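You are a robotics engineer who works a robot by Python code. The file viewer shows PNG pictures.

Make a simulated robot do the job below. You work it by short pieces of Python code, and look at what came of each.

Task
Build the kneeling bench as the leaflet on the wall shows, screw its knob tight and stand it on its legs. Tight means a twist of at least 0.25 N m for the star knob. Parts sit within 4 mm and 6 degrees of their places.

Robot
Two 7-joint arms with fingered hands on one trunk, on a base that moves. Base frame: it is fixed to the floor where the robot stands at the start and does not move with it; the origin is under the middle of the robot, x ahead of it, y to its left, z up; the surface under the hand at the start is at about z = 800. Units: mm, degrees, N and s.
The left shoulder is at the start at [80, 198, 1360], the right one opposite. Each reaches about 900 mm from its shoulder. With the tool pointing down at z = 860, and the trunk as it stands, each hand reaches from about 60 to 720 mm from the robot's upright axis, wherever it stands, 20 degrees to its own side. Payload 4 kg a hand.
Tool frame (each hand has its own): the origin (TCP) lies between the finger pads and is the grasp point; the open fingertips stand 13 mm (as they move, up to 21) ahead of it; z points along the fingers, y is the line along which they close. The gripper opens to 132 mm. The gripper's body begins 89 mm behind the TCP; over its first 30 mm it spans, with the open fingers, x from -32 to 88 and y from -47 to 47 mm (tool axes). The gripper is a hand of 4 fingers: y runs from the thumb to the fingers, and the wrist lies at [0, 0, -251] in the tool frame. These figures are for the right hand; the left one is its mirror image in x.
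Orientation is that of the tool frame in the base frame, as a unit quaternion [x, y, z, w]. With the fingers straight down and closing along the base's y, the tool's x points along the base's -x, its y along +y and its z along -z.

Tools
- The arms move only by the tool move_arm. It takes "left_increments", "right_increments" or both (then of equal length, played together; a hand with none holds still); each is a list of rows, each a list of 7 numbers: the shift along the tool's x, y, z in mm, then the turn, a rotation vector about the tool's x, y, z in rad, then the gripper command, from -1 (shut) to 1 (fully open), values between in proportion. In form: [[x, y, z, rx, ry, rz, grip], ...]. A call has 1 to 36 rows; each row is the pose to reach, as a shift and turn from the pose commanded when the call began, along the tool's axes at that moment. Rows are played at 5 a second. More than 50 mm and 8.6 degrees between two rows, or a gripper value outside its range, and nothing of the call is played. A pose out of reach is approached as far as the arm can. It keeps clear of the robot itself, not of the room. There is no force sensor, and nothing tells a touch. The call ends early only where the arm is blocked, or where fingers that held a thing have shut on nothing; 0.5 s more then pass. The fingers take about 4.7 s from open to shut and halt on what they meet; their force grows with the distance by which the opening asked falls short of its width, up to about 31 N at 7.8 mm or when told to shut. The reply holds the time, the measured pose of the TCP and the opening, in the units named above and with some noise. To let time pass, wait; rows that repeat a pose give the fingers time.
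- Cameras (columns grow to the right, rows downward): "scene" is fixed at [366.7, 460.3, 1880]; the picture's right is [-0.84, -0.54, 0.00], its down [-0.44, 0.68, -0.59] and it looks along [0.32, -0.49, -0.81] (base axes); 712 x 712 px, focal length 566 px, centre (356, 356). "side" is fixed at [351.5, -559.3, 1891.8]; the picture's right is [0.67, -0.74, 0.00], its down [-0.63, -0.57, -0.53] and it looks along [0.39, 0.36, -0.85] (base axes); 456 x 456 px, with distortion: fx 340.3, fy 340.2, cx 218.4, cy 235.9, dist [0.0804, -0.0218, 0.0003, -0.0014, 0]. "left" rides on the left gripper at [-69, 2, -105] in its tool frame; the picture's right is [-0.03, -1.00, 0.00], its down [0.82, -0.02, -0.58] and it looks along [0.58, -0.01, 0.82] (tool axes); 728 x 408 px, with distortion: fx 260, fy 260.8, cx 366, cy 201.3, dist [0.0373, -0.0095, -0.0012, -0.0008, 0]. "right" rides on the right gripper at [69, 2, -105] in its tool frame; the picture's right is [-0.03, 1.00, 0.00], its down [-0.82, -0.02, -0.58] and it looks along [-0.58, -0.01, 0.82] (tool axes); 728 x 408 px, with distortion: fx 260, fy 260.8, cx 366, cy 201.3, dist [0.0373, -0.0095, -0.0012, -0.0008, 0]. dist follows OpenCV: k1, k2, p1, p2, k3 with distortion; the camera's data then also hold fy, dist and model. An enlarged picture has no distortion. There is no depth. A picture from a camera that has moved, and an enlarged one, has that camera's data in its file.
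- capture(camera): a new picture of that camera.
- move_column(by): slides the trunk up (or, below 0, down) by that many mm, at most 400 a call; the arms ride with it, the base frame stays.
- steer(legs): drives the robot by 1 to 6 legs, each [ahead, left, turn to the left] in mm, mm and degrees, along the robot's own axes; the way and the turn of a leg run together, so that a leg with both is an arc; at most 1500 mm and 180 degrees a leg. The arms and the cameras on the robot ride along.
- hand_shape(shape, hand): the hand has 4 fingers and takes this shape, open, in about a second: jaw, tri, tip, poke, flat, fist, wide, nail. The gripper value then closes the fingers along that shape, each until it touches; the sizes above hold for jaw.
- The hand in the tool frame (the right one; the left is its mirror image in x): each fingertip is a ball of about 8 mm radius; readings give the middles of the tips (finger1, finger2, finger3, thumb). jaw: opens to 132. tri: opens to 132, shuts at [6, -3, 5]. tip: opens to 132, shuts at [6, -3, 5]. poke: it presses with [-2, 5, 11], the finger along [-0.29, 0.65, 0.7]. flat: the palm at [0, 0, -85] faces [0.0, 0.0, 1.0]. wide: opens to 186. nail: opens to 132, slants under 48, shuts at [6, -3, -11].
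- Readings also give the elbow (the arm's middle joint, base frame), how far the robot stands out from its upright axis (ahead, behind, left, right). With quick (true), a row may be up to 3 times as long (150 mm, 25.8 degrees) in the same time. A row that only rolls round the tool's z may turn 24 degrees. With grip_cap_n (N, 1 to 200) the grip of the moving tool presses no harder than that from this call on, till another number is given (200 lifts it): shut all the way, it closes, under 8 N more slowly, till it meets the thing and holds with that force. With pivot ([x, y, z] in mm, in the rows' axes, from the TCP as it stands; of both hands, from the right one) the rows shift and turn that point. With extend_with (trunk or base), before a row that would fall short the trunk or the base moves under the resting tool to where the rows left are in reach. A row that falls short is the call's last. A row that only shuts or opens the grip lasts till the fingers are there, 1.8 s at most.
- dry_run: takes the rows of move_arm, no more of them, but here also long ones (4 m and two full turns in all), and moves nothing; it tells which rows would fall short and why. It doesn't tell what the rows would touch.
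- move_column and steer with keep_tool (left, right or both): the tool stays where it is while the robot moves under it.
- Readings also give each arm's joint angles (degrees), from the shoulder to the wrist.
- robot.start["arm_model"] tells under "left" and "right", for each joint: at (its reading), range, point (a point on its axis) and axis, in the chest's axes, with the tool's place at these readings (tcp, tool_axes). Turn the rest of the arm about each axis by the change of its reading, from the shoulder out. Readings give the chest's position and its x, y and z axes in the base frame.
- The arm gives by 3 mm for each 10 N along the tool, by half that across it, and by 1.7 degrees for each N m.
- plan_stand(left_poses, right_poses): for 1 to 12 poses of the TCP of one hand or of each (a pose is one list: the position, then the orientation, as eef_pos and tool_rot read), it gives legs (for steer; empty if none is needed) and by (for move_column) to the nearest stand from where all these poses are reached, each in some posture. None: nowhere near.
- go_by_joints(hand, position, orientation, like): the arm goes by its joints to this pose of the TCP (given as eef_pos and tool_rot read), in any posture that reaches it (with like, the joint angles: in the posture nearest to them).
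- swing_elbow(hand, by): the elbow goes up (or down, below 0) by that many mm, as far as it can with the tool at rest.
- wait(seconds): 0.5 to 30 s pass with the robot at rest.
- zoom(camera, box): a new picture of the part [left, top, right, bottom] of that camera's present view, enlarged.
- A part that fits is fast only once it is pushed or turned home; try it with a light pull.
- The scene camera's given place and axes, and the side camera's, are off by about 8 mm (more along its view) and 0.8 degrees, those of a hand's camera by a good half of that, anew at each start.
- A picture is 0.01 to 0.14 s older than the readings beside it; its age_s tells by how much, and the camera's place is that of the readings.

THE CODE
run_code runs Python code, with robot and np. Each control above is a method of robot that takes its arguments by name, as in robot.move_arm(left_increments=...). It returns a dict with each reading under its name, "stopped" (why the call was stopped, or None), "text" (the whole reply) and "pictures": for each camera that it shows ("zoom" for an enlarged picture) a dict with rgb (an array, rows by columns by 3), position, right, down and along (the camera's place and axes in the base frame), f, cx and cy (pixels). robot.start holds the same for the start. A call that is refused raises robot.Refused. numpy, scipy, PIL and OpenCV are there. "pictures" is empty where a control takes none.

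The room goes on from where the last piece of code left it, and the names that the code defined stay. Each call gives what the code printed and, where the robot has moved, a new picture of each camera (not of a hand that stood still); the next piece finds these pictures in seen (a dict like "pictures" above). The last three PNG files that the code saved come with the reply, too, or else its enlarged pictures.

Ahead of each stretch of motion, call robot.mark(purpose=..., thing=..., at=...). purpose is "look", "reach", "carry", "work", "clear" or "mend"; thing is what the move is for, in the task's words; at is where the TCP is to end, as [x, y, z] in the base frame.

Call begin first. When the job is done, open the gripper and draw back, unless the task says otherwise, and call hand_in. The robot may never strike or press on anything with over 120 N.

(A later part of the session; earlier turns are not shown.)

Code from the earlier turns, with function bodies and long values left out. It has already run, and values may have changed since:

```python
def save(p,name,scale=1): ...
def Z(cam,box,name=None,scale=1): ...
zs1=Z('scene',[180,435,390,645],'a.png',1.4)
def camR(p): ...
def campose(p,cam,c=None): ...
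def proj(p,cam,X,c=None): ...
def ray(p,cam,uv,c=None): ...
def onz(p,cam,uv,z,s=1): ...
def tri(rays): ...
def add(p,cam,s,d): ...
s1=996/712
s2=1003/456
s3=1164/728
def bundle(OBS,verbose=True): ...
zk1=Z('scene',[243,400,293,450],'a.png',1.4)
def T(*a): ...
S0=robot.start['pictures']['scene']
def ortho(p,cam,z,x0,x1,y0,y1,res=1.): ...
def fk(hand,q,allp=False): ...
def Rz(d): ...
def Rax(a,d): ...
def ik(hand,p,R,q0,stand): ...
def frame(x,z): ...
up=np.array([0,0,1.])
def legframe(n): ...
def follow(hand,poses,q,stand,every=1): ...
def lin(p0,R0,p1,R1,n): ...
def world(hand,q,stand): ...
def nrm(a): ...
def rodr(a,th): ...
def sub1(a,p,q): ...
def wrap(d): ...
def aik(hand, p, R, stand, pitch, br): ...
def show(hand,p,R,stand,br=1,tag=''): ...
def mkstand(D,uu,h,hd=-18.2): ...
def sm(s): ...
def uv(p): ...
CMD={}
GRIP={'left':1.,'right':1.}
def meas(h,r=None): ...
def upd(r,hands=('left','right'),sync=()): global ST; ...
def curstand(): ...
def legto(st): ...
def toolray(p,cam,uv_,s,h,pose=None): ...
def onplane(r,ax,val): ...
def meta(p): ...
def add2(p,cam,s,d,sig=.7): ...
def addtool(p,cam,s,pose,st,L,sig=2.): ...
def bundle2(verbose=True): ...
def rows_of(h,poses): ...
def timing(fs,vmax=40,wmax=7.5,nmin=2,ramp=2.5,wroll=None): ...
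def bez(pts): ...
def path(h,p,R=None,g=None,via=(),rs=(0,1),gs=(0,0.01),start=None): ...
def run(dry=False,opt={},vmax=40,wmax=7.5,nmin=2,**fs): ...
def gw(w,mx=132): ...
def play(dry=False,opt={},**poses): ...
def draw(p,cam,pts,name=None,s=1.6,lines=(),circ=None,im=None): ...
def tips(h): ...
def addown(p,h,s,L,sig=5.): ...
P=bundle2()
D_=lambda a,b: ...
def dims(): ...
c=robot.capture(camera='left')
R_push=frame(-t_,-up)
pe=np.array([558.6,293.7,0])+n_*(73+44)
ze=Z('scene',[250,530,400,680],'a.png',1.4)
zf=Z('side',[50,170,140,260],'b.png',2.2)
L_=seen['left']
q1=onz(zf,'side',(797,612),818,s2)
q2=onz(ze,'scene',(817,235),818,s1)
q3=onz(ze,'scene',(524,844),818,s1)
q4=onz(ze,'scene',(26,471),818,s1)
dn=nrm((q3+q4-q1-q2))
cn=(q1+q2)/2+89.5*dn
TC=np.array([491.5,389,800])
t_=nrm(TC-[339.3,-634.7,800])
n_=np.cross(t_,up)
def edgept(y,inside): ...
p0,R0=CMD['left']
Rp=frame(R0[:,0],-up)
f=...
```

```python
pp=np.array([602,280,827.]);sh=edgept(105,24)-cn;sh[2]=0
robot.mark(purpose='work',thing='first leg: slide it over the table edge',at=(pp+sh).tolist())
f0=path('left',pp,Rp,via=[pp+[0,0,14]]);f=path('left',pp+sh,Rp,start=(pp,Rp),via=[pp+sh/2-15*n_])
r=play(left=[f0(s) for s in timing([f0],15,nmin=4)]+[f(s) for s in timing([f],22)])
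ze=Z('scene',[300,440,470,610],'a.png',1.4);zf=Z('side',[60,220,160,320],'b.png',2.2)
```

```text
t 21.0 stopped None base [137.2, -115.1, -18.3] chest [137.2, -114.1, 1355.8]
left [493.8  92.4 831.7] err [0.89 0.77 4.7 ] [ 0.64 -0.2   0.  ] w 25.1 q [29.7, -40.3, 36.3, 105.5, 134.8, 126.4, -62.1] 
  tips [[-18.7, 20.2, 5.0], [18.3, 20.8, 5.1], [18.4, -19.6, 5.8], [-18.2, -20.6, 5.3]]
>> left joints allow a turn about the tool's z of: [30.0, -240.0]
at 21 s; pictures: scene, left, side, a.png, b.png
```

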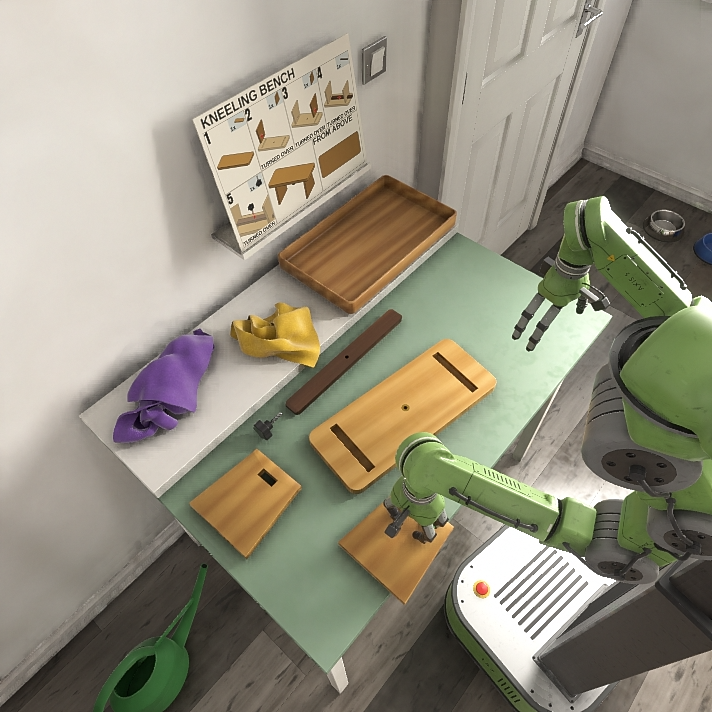

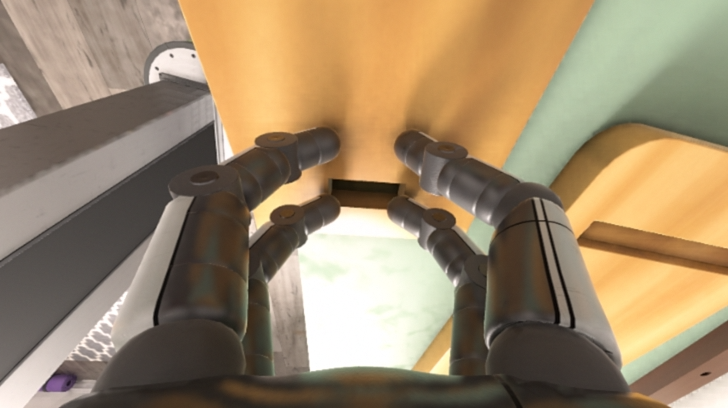

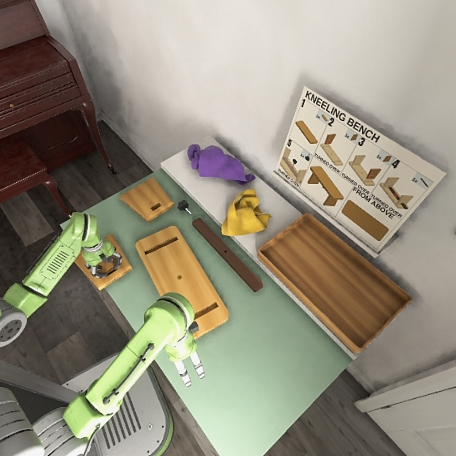

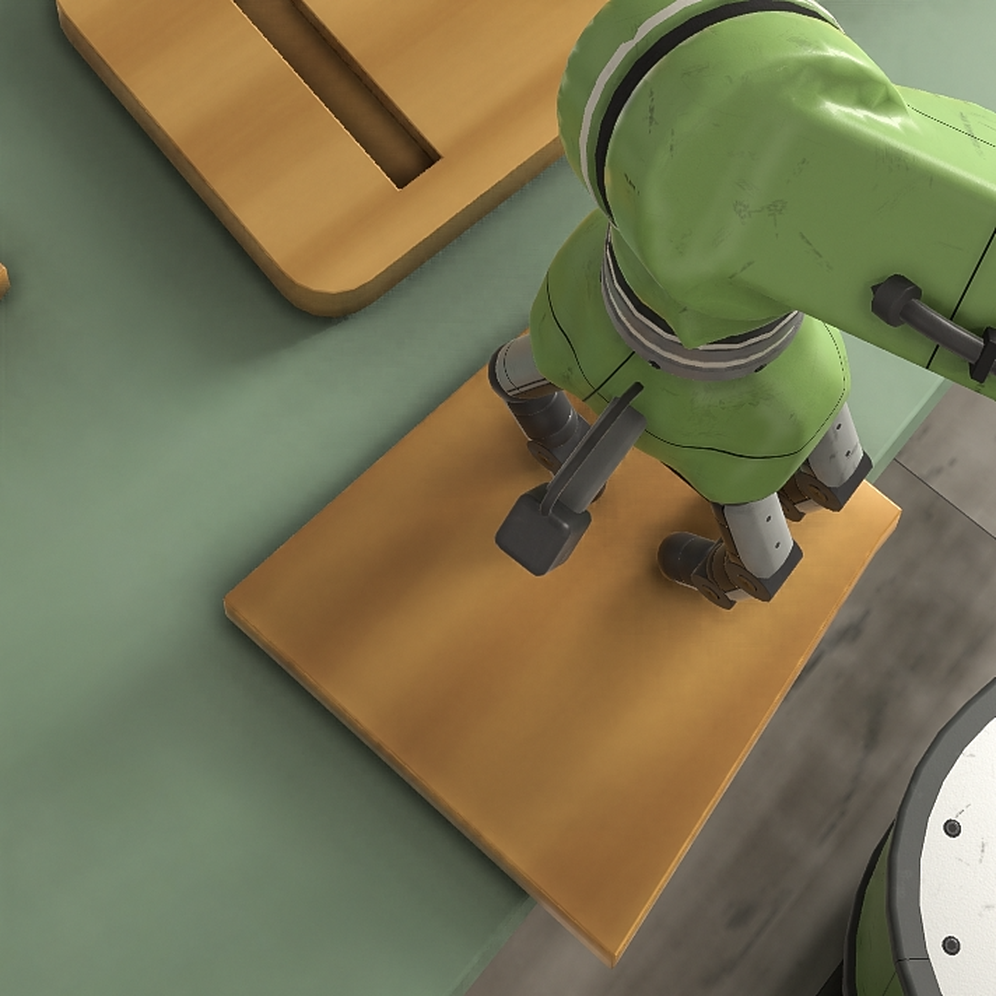

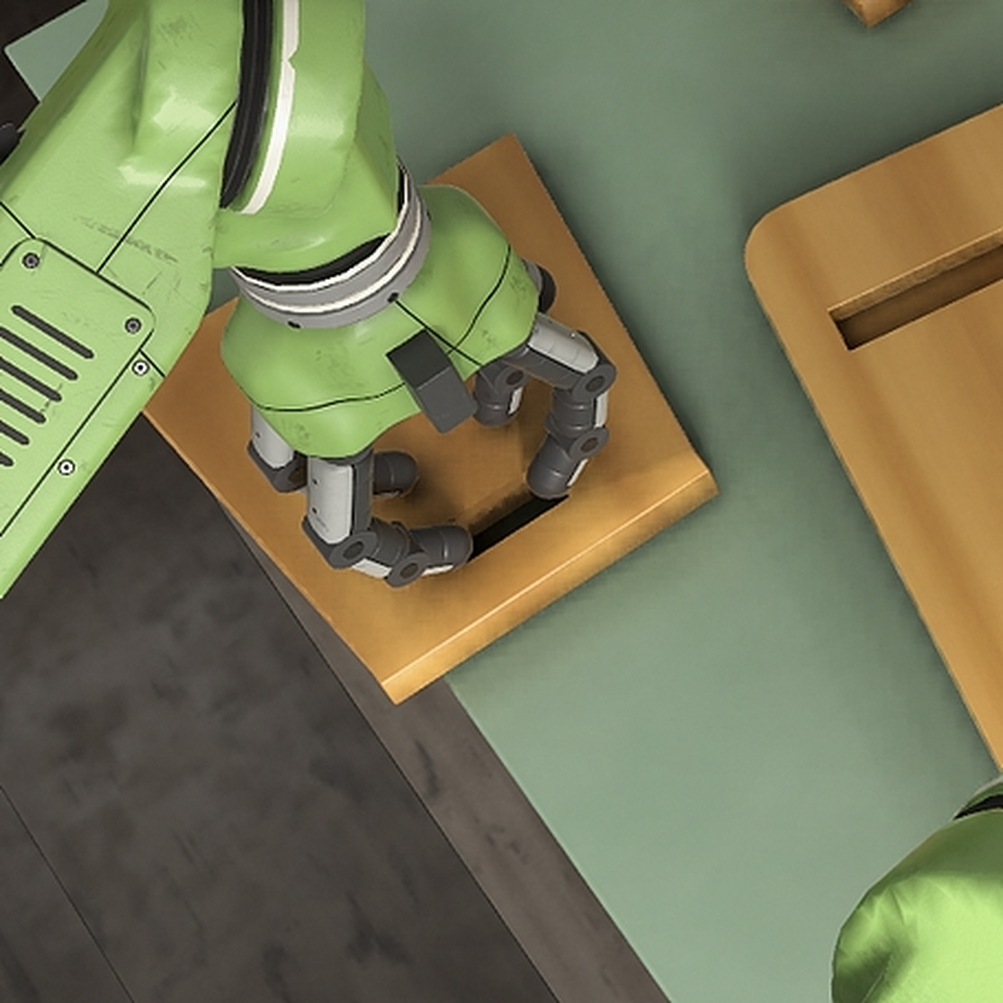

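```python
def legpose(qs):
    q1,q2,q3,q4=qs;dn=nrm((q3+q4-q1-q2));cn=(q1+q2)/2+89.5*dn
    print('corners',np.array(qs)[:,:2].tolist().__repr__()[:0],np.round(np.array(qs)[:,:2],1).tolist(),'com',cn,'axis',dn,'inside',(cn-TC)@n_);return cn,dn
cn,dn=legpose([onz(zf,'side',(710,469),818,s2),onz(zf,'side',(383,684),818,s2),onz(ze,'scene',(614,958),818,s1),onz(ze,'scene',(223,600),818,s1)])
print([(onz(p,c,x,800,s)-TC)@n_ for p,c,x,s in ((zf,'side',(447,678),s2),(zf,'side',(667,1002),s2),(ze,'scene',(522,894),s1),(ze,'scene',(938,381),s1))])
print(onz(ze,'scene',(901,511),818,s1),onz(zf,'side',(512,133),818,s2))
```

```text
corners  [[552.6, 37.2], [424.6, 57.7], [435.0, 226.6], [595.7, 200.9]] com [502.81 135.81 818.  ] axis [0.16 0.99 0.  ] inside 48.41854983434965
[np.float64(0.4800717779725369), np.float64(-1.7329550997592365), np.float64(2.9730813433578067), np.float64(1.5675169694376605)]
[424.83  57.1  818.  ] [595.21 200.44 818.  ]
at 21 s; pictures: none, as the robot has not moved
```

```python
p0,R0=CMD['left'];p1=p0-27*n_-60*t_
robot.mark(purpose='work',thing='first leg: slide it over the table edge',at=p1.tolist())
r=run(left=path('left',p1),vmax=14)
ze=Z('scene',[320,420,490,590],'a.png',1.4);zf=Z('side',[60,230,160,330],'b.png',2.2)
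```

```text
Traceback (most recent call last):
  File "code29", line 4, in <module>
    r=run(left=path('left',p1),vmax=14)
  File "code17", line 36, in run
    return play(dry,opt,**{h:[f(s) for s in S] for h,f in fs.items()})
  File "code20", line 6, in play
    if not ok: raise RuntimeError('not moved: '+r['text'])
               ^^^^^^^^^^^^^^^^^^^^^^^^^^^^^^^^^^^^^^^^^^^
RuntimeError: not moved: left hand would fall short: row 6, 7, 8 (row 6: the arm would meet the robot's body; short by 10.0 mm and 0.0 degrees; no clear posture reaches the last pose from here; it does with the base 71.0 mm ahead and 71.0 to the left; it does with the tool turned by [-15.0, 2.0, 0.0] degrees about the base axes; with extend_with the robot looks for a place from which the rows are in reach)
left fingertips at the last pose, as now bent (base frame): [[442.0, 57.0, 822.0], [437.0, 21.0, 822.0], [478.0, 17.0, 821.0], [482.0, 53.0, 822.0]]
at 21 s; pictures: scene, side
```

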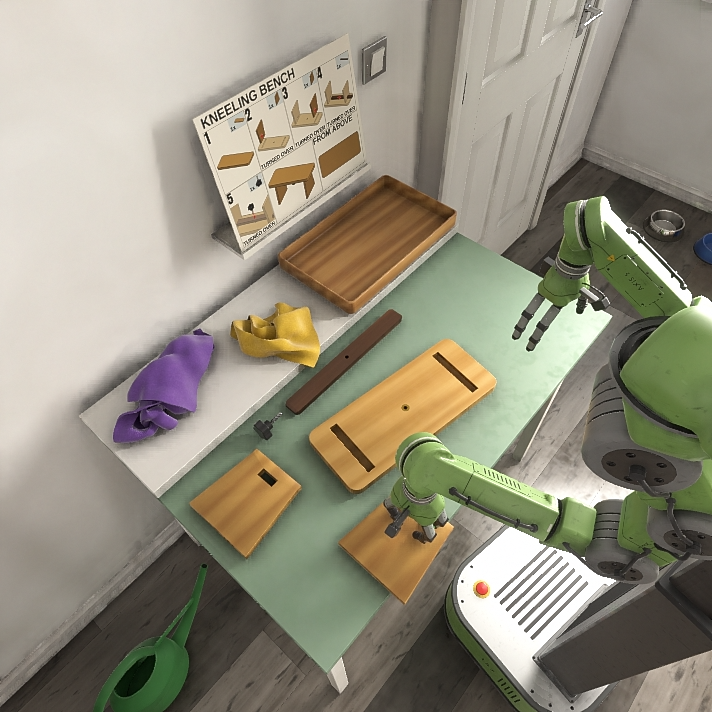

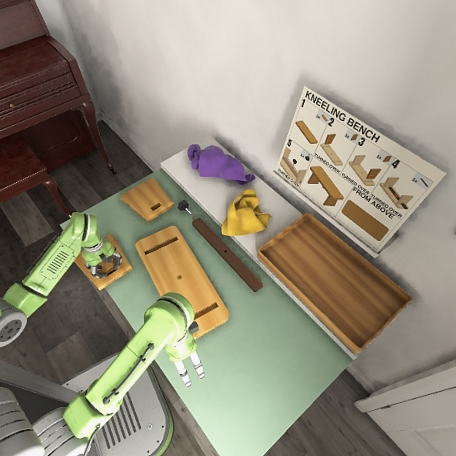

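```python
for tilt in (3,5,7):
    f=path('left',p1+[0,0,20*np.sin(np.radians(tilt))],Rax(t_,tilt)@R0)
    if run(True,left=f,vmax=14): break
r=run(left=f,vmax=14)
ze=Z('scene',[320,420,490,590],'a.png',1.4);zf=Z('side',[60,230,160,330],'b.png',2.2)
```

```text
rows [8] ['every row is in reach']
t 22.6 stopped stopped in row 6 (left hand): the arm was blocked; the commanded pose is now the measured one base [137.2, -115.2, -18.3] chest [137.6, -115.3, 1354.7]
left [479.   62.2 834.1] err [21.62 25.94  6.05] [ 0.44 -1.72 -0.02] w 22.4 q [22.0, -42.5, 35.4, 108.6, 132.9, 128.7, -55.8] 
  tips [[-17.8, 22.5, 5.8], [18.3, 20.8, 5.1], [18.7, -19.0, 4.5], [-18.0, -19.7, 5.8]]
>> left joints allow a turn about the tool's z of: [0.0, -230.0]
>> stopped in row 6 (left hand): the arm was blocked; the commanded pose is now the measured one
at 23 s; pictures: scene, left, side, a.png, b.png
```

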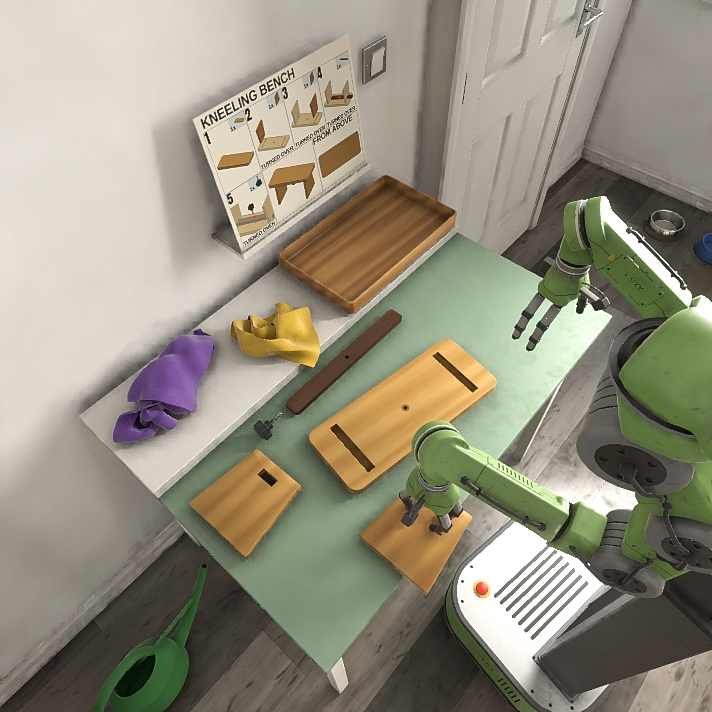

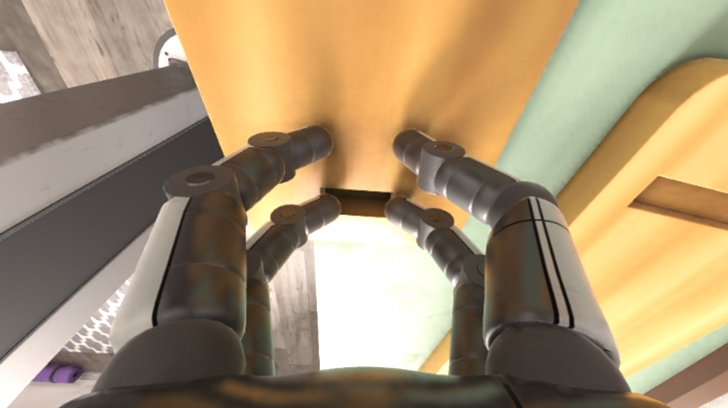

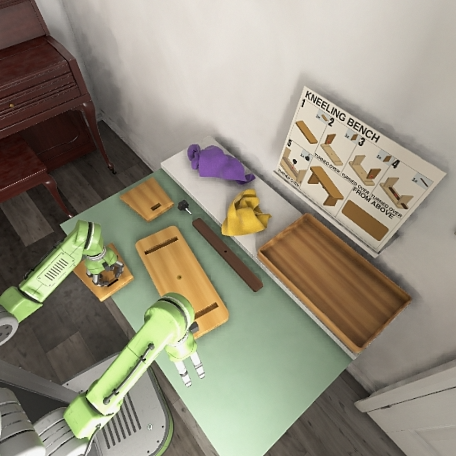

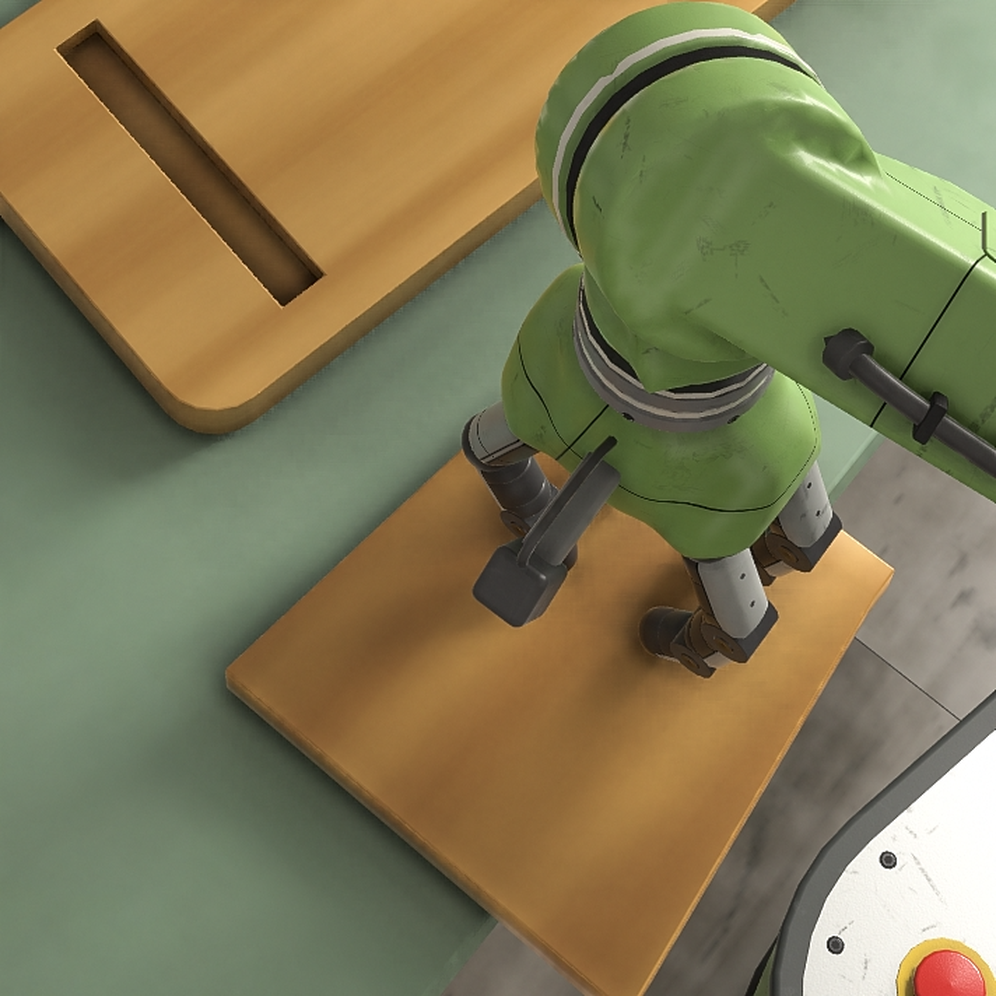

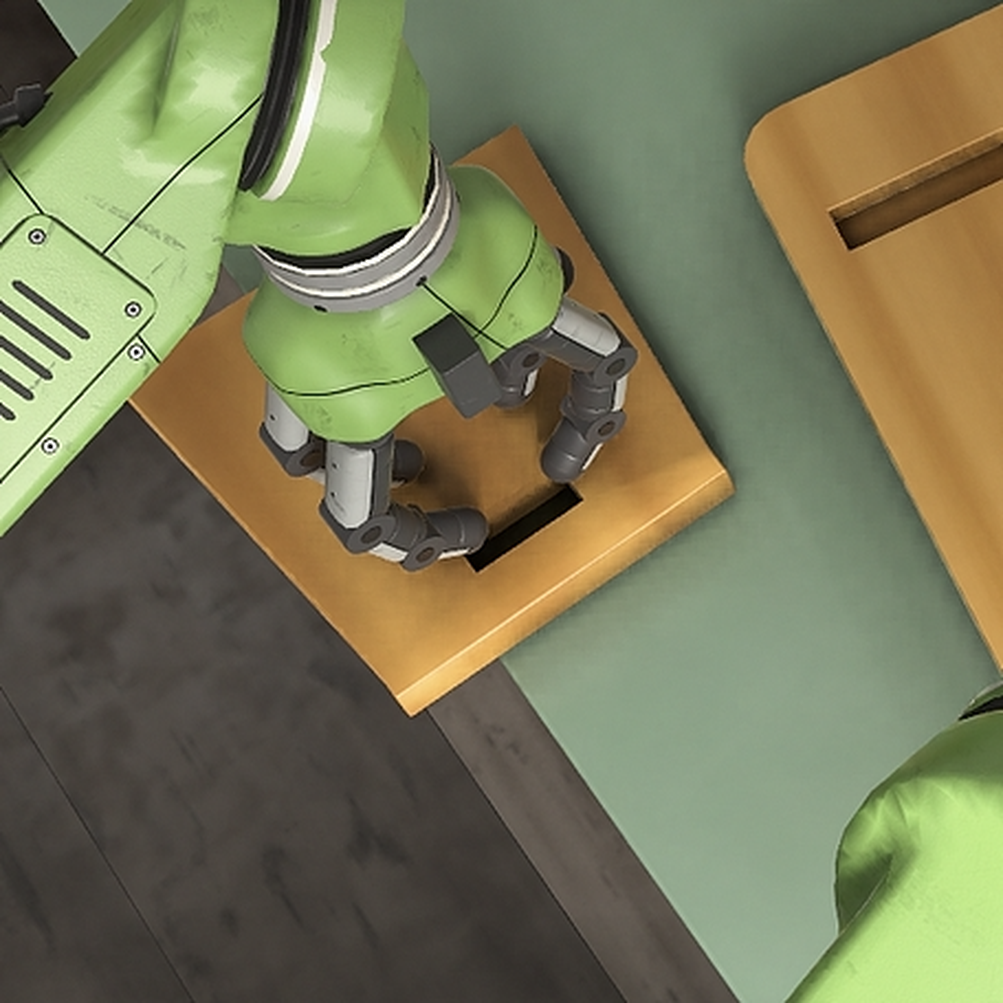

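```python
CMD['left']=meas('left')
q1=onz(zf,'side',(725,469),818,s2);q2=onz(zf,'side',(398,695),818,s2);q4=onz(ze,'scene',(226,670),818,s1);e=nrm(q2-q1);q3=q4+163*e
cn,dn=legpose([q1,q2,q3,q4]);print('t of wide end',(q3-TC)@t_,(q4-TC)@t_)
cf,df=legpose([onz(zs1,'scene',x,818,s1) for x in ((363,65),(574,240),(313,577),(43,323))]);print('t',(cf-TC)@t_)
print('shelf edge',[(onz(zk1,'scene',x,800,s1)-TC)@n_ for x in ((5,450),(508,2))])
```

```text
corners  [[530.6, 3.6], [403.2, 21.8], [409.9, 190.1], [571.3, 167.0]] com [479.56 101.29 818.  ] axis [0.14 0.99 0.  ] inside 30.497872967680006
t of wide end -208.69291696716914 -207.81476446304114
corners  [[850.0, 130.6], [722.4, 146.6], [726.2, 315.9], [888.3, 295.9]] com [797.35 227.35 818.  ] axis [0.13 0.99 0.  ] inside 326.298041664491
t -114.91392718566256
shelf edge [np.float64(470.4764672979692), np.float64(470.38857627136383)]
at 23 s; pictures: none, as the robot has not moved
```

```python
m=nrm([-0.973,0.232,0]);ed=np.cross(m,up)
def pushpose(dist,tilt,z=811):
    R=Rax(ed,-tilt)@frame(-m,-up);b=cf-m*(73.3+8/np.cos(np.radians(tilt))+7*np.tan(np.radians(tilt)))+m*dist;b[2]=z
    return b-R@np.array([-18,0,5.]),R
pa,Ra=pushpose(-9,22);print(pa,Ra[:,2])
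p0,R0=CMD['left']
f0=path('left',pa,Ra,gw(60,186),via=[p0+[5,0,110],pa+[0,0,130]],rs=(.1,.85),gs=(.15,.3))
f1=lambda s:pushpose(-9+309*s,22-14*s)+(gw(60,186),)
ps0=[f0(s) for s in timing([f0])];ps1=[f1(s) for s in timing([f1],26)]
print([np.round(p[0]) for p in ps0[:4]+ps0[-4:]])
if play(True,left=ps0+ps1):
    robot.mark(purpose='reach',thing='second leg',at=pa.tolist())
    play(left=ps0)
    ze=Z('scene',[150,420,320,590],'a.png',1.4)
```

```text
[902.96 202.17 822.38] [ 0.36 -0.09 -0.93]
[array([480.,  62., 842.]), array([490.,  66., 862.]), array([509.,  72., 879.]), array([534.,  80., 892.]), array([871., 192., 876.]), array([895., 200., 852.]), array([902., 202., 830.]), array([903., 202., 822.])]
rows [32] ['left hand would fall short: row 15, 16, 17, 18, 19, 20 (row 15: joint 5 at its end (1 is at the shoulder); short by 28.0 mm and 2.0 degrees; another posture of the arm reaches the last pose; with extend_with the robot looks for a place from which the rows are in reach)']
at 23 s; pictures: scene, side
```

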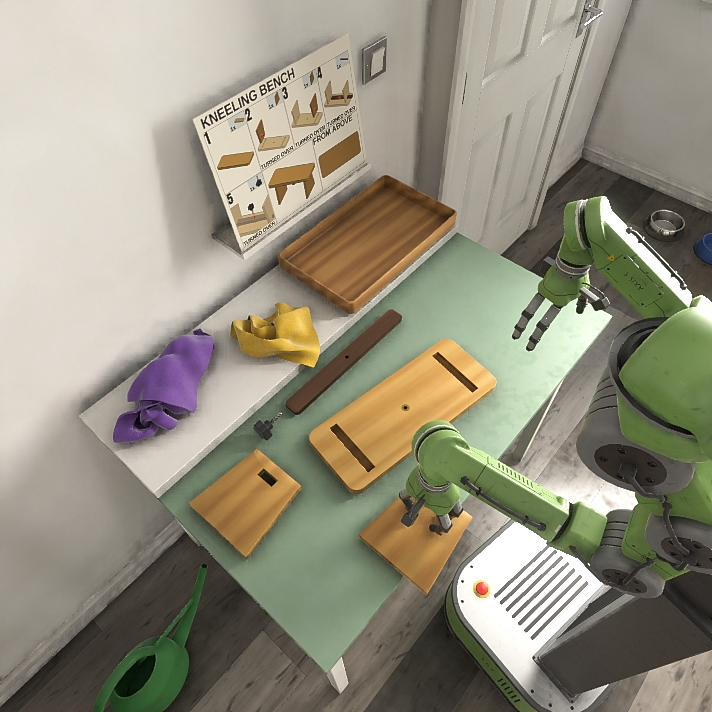

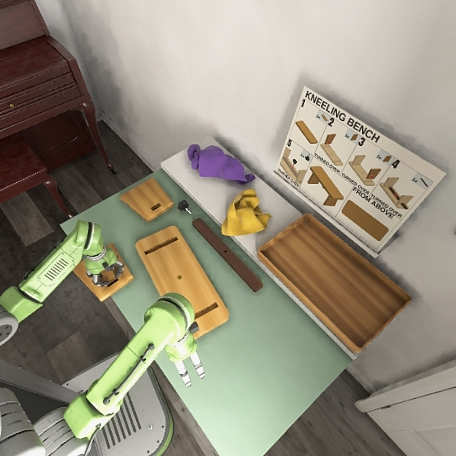

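```python
cL=np.mean([P[k] for k in 'EFGH'],0);cR=np.mean([P[k] for k in 'ABCD'],0);cL[2]=cR[2]=822;C=(cL+cR)/2
u=nrm(cL-cR);v=np.cross(u,up);print(C,u)
for h in (1330,1300,1270,1240):
    st=curstand();st[3]=h;print(h)
    show('left',*CMD['left'],st,1,'now')
    for dist,tilt in ((-9,22),(-9,18),(300,22),(300,10)): show('left',*pushpose(dist,tilt),st,1,str((dist,tilt)))
print(uv(cn),uv(cf+300*m))
for h in (1300,1250):
  for D,uu in ((800,-145),(800,-100)):
    st=mkstand(D,uu,h);print(h,D,uu)
    for c in (cn,cf+300*m):
        p=c-45*n_;p[2]=809;show('left',p,frame(-t_,n_),st,1,'pick')
    for c in (cL,cR): show('left',c-45*v+85*up,frame(-up,v),st,1,'ins')
```

```text
[ 634.15 -120.44  822.  ] [0.31 0.95 0.  ]
1330
now [479.  62. 834.] pitch (-21, -6) best -18 [ 21. -37.  29. 116. 125. 141. -64.] 23
(-9, 22) [903. 202. 822.] pitch None best 6 [ 37.  44.   3.  37. 171.  77.  33.] -7
(-9, 18) [903. 202. 821.] pitch None best 9 [ 36.  54.  -8.  34. 168.  78.  34.] -4
(300, 22) [602. 274. 822.] pitch (-18, -12) best -18 [ 65.   0.   1. 106. 159. 118.  -6.] 5
(300, 10) [602. 274. 819.] pitch (-18, 6) best -18 [ 58.  -1.  14.  95. 143. 127.  -6.] 21
1300
now [479.  62. 834.] pitch (-24, -12) best -21 [ 21. -44.  41. 113. 120. 147. -69.] 17
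(-9, 22) [903. 202. 822.] pitch None best 0 [ 37.  40.  10.  40. 167.  85.  32.] -3
(-9, 18) [903. 202. 821.] pitch None best 3 [ 36.  45.   8.  33. 165.  85.  33.] -1
(300, 22) [602. 274. 822.] pitch (-24, -12) best -24 [ 65.   7.  -9. 116. 154. 127.  -9.] 10
(300, 10) [602. 274. 819.] pitch (-24, 0) best -24 [ 58.   3.   9. 102. 136. 138. -12.] 26
1270
now [479.  62. 834.] pitch (-24, -18) best -21 [ 21. -55.  60. 106. 120. 147. -69.] 11
(-9, 22) [903. 202. 822.] pitch None best -6 [ 37.  39.  10.  46. 164.  92.  30.] 0
(-9, 18) [903. 202. 821.] pitch (-3, 0) best -3 [ 36.  43.  12.  38. 162.  93.  31.] 2
(300, 22) [602. 274. 822.] pitch (-27, -12) best -27 [ 65.  -7.  21. 103. 151. 132. -11.] 13
(300, 10) [602. 274. 819.] pitch (-30, -6) best -24 [ 58. -12.  40.  86. 136. 138. -12.] 26
1240
now [479.  62. 834.] pitch (-24, -21) best -24 [ 21. -59.  68. 105. 113. 154. -75.] 7
(-9, 22) [903. 202. 822.] pitch (-12, -9) best -12 [ 37.  41.   6.  55. 161. 100.  28.] 3
(-9, 18) [903. 202. 821.] pitch (-9, 0) best -9 [ 36.  43.  10.  45. 158. 101.  28.] 6
(300, 22) [602. 274. 822.] pitch (-33, -12) best -33 [ 65.  -4.  18. 108. 144. 143. -17.] 20
(300, 10) [602. 274. 819.] pitch (-33, -12) best -24 [ 58. -20.  59.  75. 136. 138. -12.] 26
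[ 162. -216.] [ 356. -253.]
1300 800 -145
pick [435. 108. 809.] pitch (45, 45) best 45 [ 15. -36.  72.   9. -22.  53. 172.] 0
pick [461. 304. 809.] pitch (24, 42) best 27 [  55.   -8.   22.   49.  -82.   60. -142.] 30
ins [638.  36. 907.] pitch (12, 27) best 12 [ 13.  11.  18.  49. -53.  20. 131.] 41
ins [ 544. -248.  907.] pitch (15, 27) best 15 [-26.  24.   6.  44.  53.  34.  23.] 32
1300 800 -100
pick [435. 108. 809.] pitch (24, 45) best 24 [  4. -14.  -1.  81.   8.  29. 159.] 13
pick [461. 304. 809.] pitch (24, 42) best 24 [  50.   -9.    8.   67.  -78.   53. -139.] 33
ins [638.  36. 907.] pitch (9, 27) best 12 [  7.   8.  22.  48. -35.  16. 116.] 46
ins [ 544. -248.  907.] pitch (18, 30) best 21 [-30.  30.  10.  29.  48.  42.  26.] 27
1250 800 -145
pick [435. 108. 809.] pitch (15, 18) best 15 [  15.  -22.    9.   88.  -25.   18. -165.] 7
pick [461. 304. 809.] pitch (15, 36) best 15 [  55.  -11.   18.   68.  -90.   55. -125.] 44
ins [638.  36. 907.] pitch (3, 18) best 9 [ 13.  -2.  47.  35. -60.  18. 140.] 32
ins [ 544. -248.  907.] pitch (3, 21) best 6 [-26.  14.  23.  47.  70.  30.   6.] 45
1250 800 -100
pick [435. 108. 809.] pitch (15, 42) best 15 [  4. -22.   6.  90.  18.  19. 153.] 19
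pick [461. 304. 809.] pitch (15, 36) best 15 [  50.  -18.   19.   74.  -86.   49. -126.] 45
ins [638.  36. 907.] pitch (3, 21) best 6 [  7.  -2.  41.  45. -52.  11. 137.] 35
ins [ 544. -248.  907.] pitch (6, 21) best 9 [-30.  20.  21.  40.  66.  36.   8.] 38
at 23 s; pictures: none, as the robot has not moved
```

```python
def pushpose(dist,tilt,side=0,z=813):
    R=Rax(-m,side)@Rax(ed,-tilt)@frame(-m,-up);b=cf-m*(73.3+8/np.cos(np.radians(tilt))+5*np.tan(np.radians(tilt)))+m*dist;b[2]=z
    return b-R@np.array([-18,0,5.]),R
st=curstand();st[3]-=70
for a_ in ((-9,19,5.5),(100,15,4),(300,8,0)): show('left',*pushpose(*a_),st,1,str(a_))
pa,Ra=pushpose(-9,19,5.5);print(pa,Ra[:,2]);GP=gw(48,186)
pa2=pa+[0,0,76]
f0=path('left',pa2,Ra,GP,via=[p0+[5,0,90]],rs=(.1,1),gs=(.15,.3))
if run(True,left=f0):
    robot.mark(purpose='reach',thing='second leg',at=pa.tolist())
    run(left=f0)
    r=upd(robot.move_column(by=-70),sync=('left','right'))
    ze=Z('scene',[150,420,320,590],'a.png',1.4);zf=Z('side',[105,140,205,240],'b.png',2.2)
```

```text
(-9, 19, 5.5) [902. 201. 824.] pitch (-6, 6) best -6 [ 34.  44.  -1.  54. 157.  92.  33.] 7
(100, 15, 4) [796. 227. 822.] pitch (-18, 3) best -18 [ 40.  26.   3.  79. 148. 114.  18.] 16
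(300, 8, 0) [602. 274. 820.] pitch (-27, -3) best -21 [ 57. -13.  43.  81. 137. 134. -10.] 27
[902.05 201.34 823.54] [ 0.34  0.01 -0.94]
rows [17] ['every row is in reach']
t 26.5 stopped None base [137.2, -115.1, -18.3] chest [138.1, -113.9, 1353.1]
left [902.6 203.4 901. ] err [0.55 2.06 1.46] [-0.47 -0.03  0.14] w 48.2 q [34.6, 39.8, 7.0, 50.3, 157.3, 93.1, 31.9] 
  tips [[-18.1, 31.9, 5.2], [17.5, 31.7, 4.2], [17.3, -31.7, 5.8], [-18.1, -31.4, 5.0]]
>> left joints allow a turn about the tool's z of: [200.0, -140.0]
t 27.9 stopped None base [137.2, -115.1, -18.3] chest [139.3, -113.7, 1286.0]
left [902.7 203.5 828.6] err [0. 0. 0.] [0. 0. 0.] w 48.2 q [34.6, 40.3, 5.3, 51.6, 157.3, 93.0, 31.9] 
  tips [[-18.1, 31.9, 5.2], [17.5, 31.7, 4.2], [17.3, -31.7, 5.8], [-18.1, -31.4, 5.0]]
right [ 447.7 -346.4  938.9] err [0. 0. 0.] [0. 0. 0.] w 131.7 q [-14.8, -50.1, 92.6, 75.8, 104.8, 165.0, 29.6] 
  tips [[18.1, 74.1, 4.5], [-18.0, 74.4, 5.2], [-17.6, -74.0, 6.3], [18.2, -73.9, 4.8]]
at 28 s; pictures: scene, right, left, side, a.png, b.png
```

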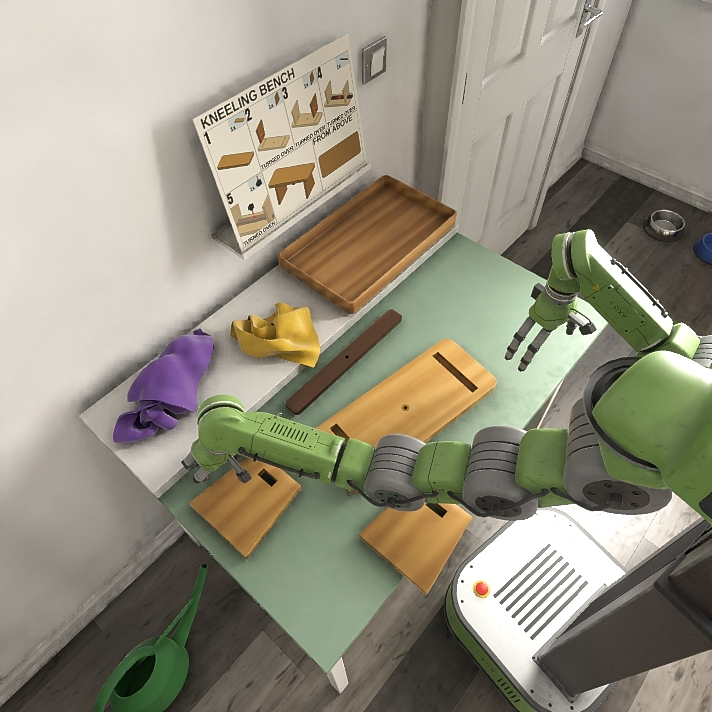

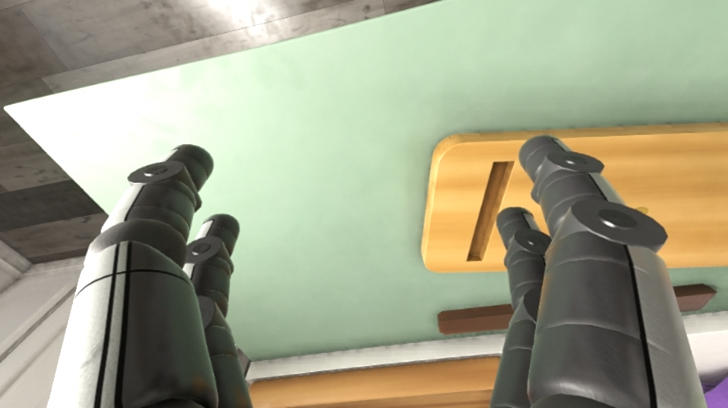

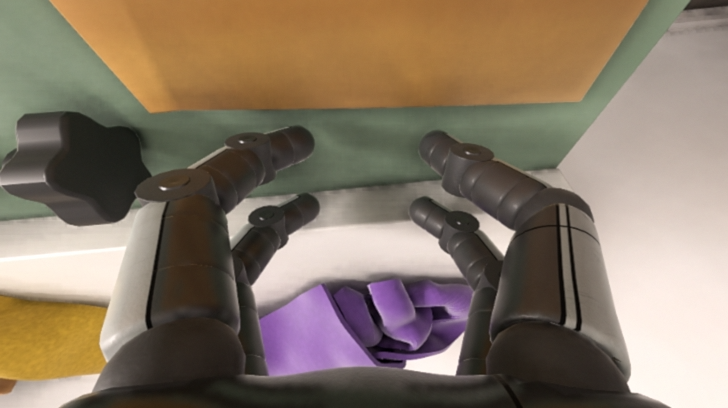

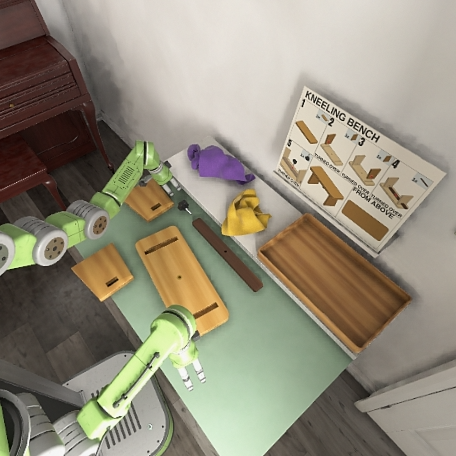

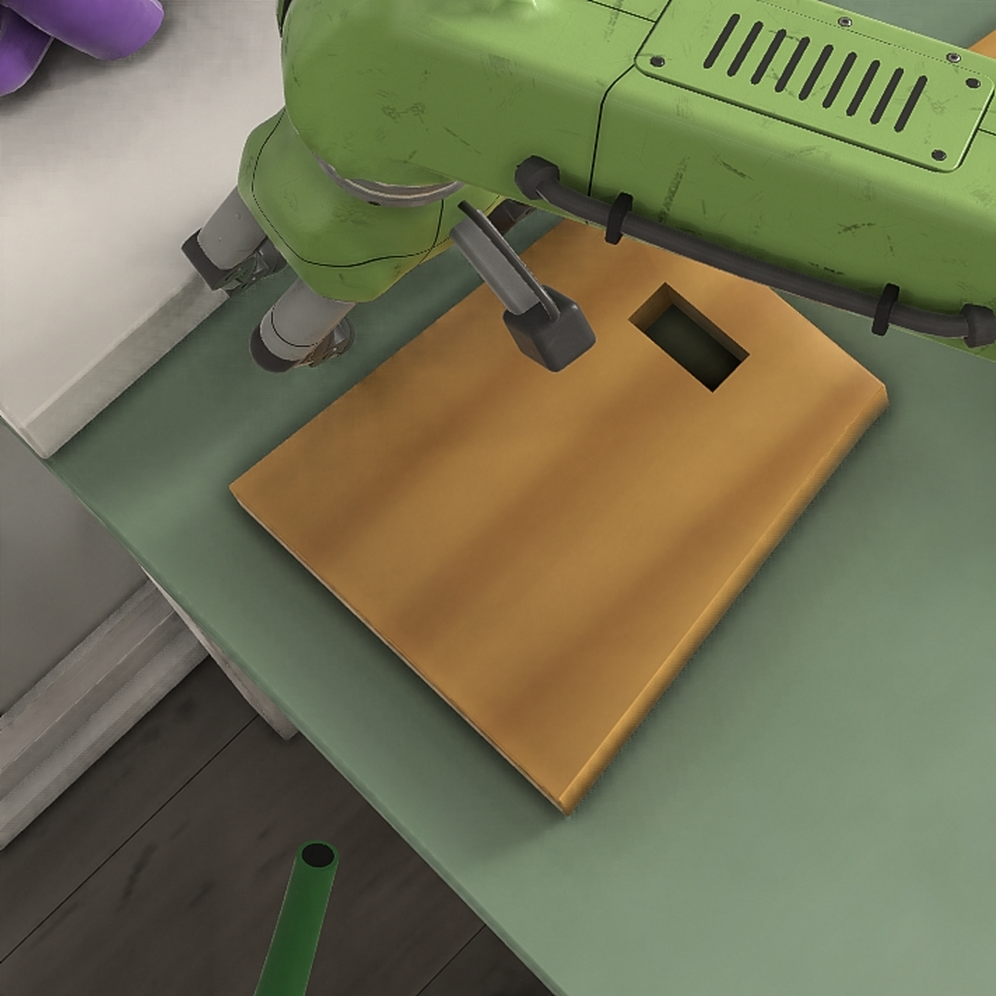

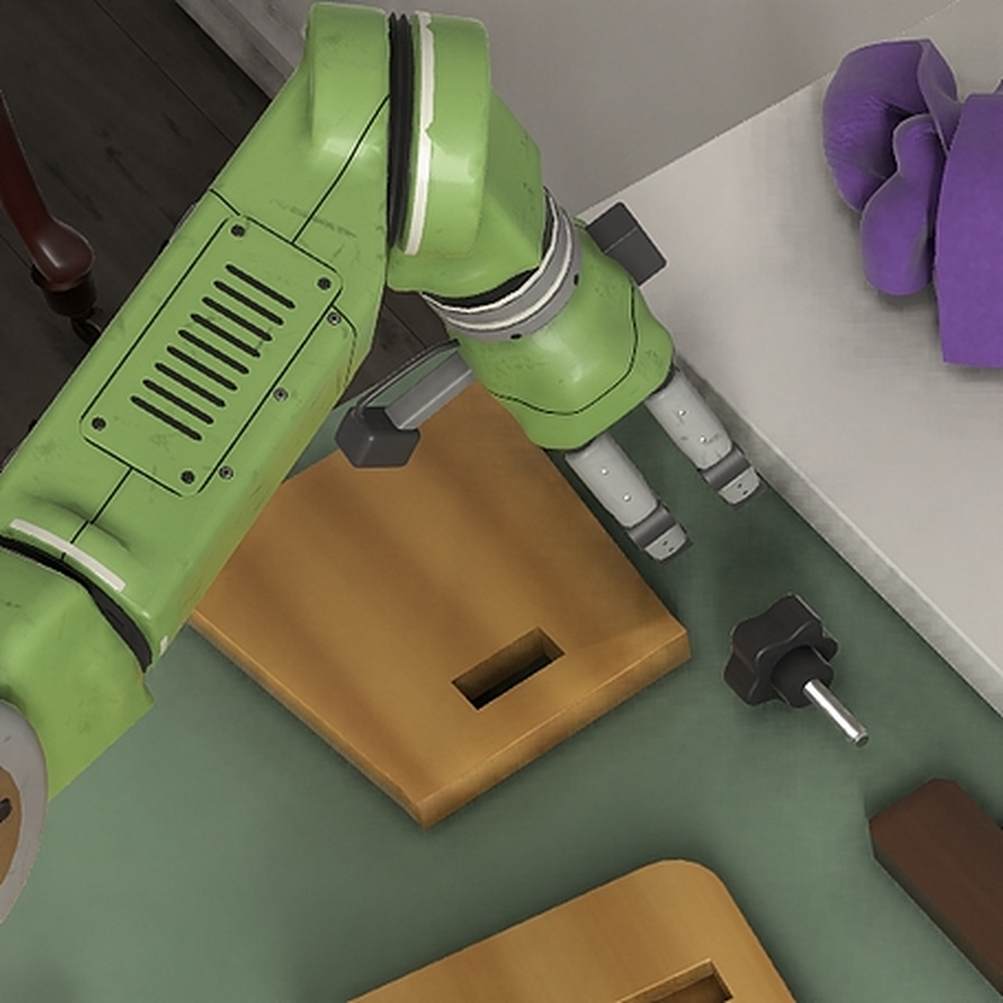

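```python
zk4=Z('left',[0,95,240,230],'a.png',1.6);zb=Z('left',[480,60,660,160],'b.png',1.6);zc=Z('right',[400,140,640,275],'c.png',1.6)
```

```text
at 28 s; pictures: a.png, b.png, c.png
```

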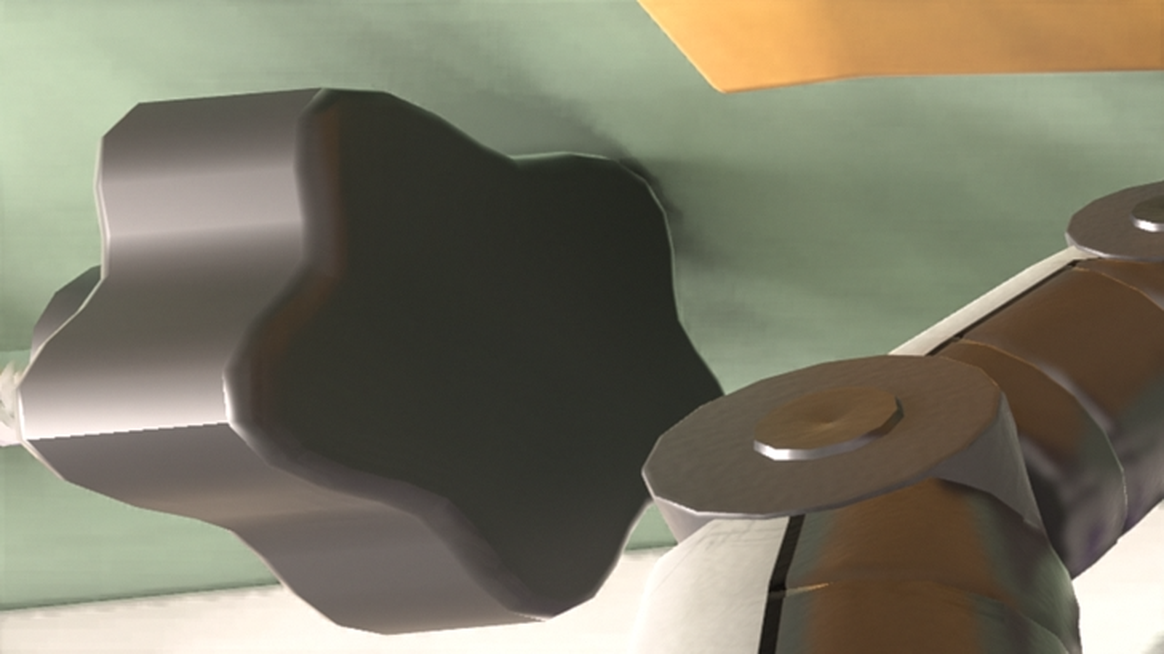

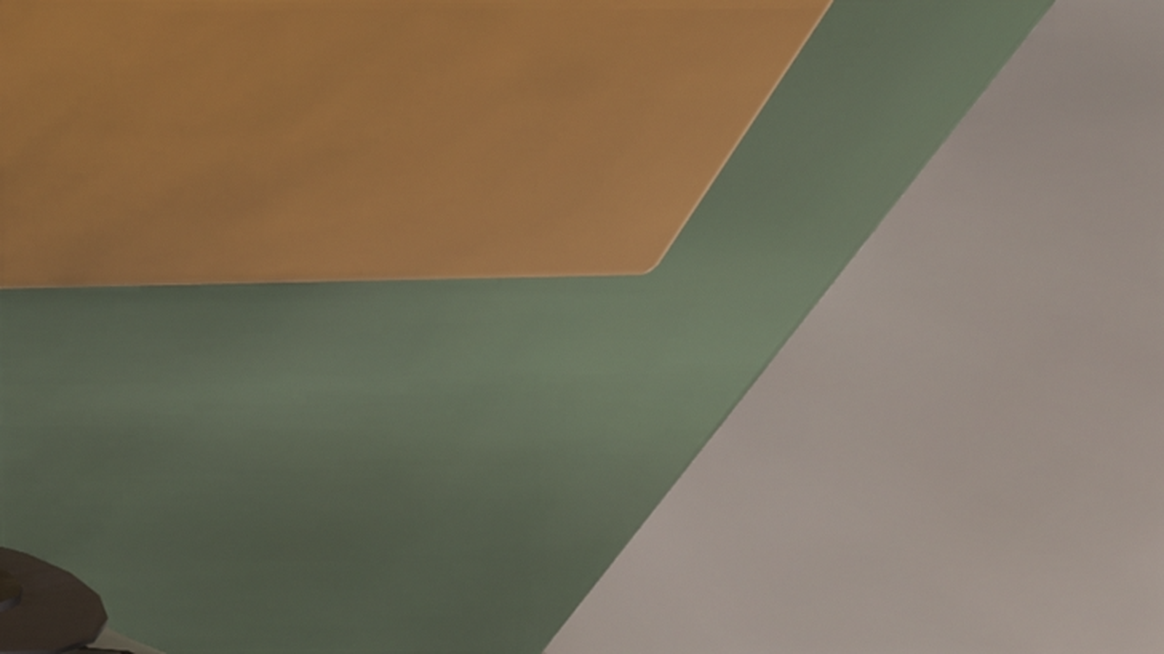

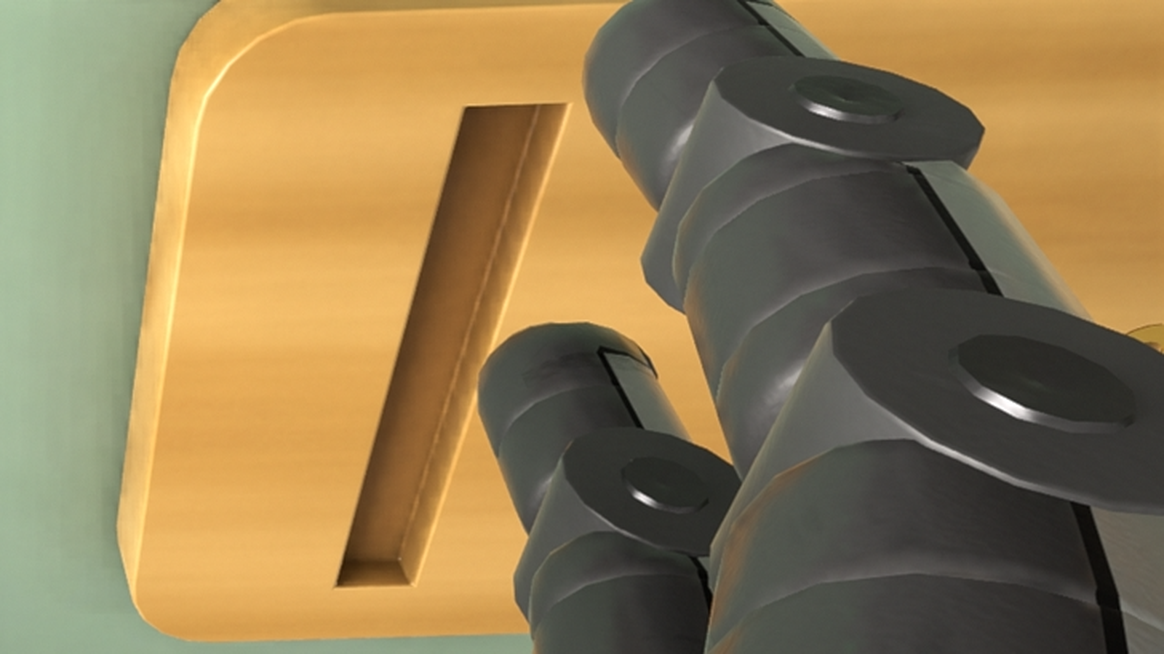

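```python
add2(zk4,'left',s3,dict(f_np=(721,92)),2);add2(zb,'left',s3,dict(f_wp=(653,274)),3)
add2(zc,'right',s3,dict(C=(463,105),D=(574,101),A=(416,585),B=(332,588)),1)
P=bundle2();dims()
for k in ['A','C','E','G','nut','f_np','f_wp','ktip','bh']:print(k,P[k])
f1=lambda s:pushpose(-9+307*s,19-11*s,5.5*(1-s),813-2*s)+(GP,)
ps1=[f1(s) for s in timing([f1],25)]
robot.mark(purpose='work',thing='second leg: slide it over the table edge',at=ps1[-1][0].tolist())
r=play(left=ps1)
ze=Z('scene',[270,530,450,710],'a.png',1.4);zf=Z('side',[40,170,160,290],'b.png',2.2)
```

```text
rms 0.5627938789373849 worst [(array([ 572.14,   13.17, 1020.71]), 'scene', array([ 2.1, -0.1])), ('n_nm', 'side', array([-2. , -0.1])), (array([695.38, 233.56, 894.86]), 'left', array([ 1.9, -1.3]))]
scene [  3.99 -11.55 -10.78] [-0.23 -0.97  0.5 ] sd [2.47 2.91 1.29]
side [  1.45  -3.21 -11.01] [-0.09 -0.08  0.24] sd [2.41 2.89 2.26]
left [ 1.78  3.42 -0.24] [-0.08 -0.09 -0.45] sd [0.53 0.46 0.43]
right [-0.68 -2.5   7.29] [0.37 0.26 0.18] sd [0.98 1.04 0.95]
stand 0 [ 0.4   1.22 -0.11]
sd nut [0.6  0.57 0.92]
slot 130.6 130.7 131.3 130.8 19.6 20.0 19.1 19.9 span 299.2 299.2 leg 129.1 162.8 168.71394362384004 hole 42.1 18.3 18.1
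A [ 652.64 -272.76  823.44]
C [ 522.54 -250.66  823.3 ]
E [746.39  11.34 822.43]
G [615.69  33.7  823.34]
nut [ 634.58 -119.13  823.39]
f_np [849.74 131.85 818.2 ]
f_wp [887.16 297.48 819.42]
ktip [854.85  38.93 824.45]
bh [ 820.82 -168.13  817.08]
t 31.3 stopped None base [137.2, -115.1, -18.3] chest [138.7, -114.0, 1284.9]
left [604.2 274.4 818. ] err [ 0.22  0.94 -0.46] [ 0.32 -0.35 -0.03] w 48.2 q [57.3, -7.1, 30.9, 89.7, 134.3, 137.9, -12.2] 
  tips [[-17.8, 31.4, 6.3], [17.5, 31.7, 4.2], [17.3, -31.7, 5.8], [-18.1, -31.4, 5.0]]
>> left joints allow a turn about the tool's z of: [170.0, -190.0]
at 31 s; pictures: scene, left, side, a.png, b.png
```

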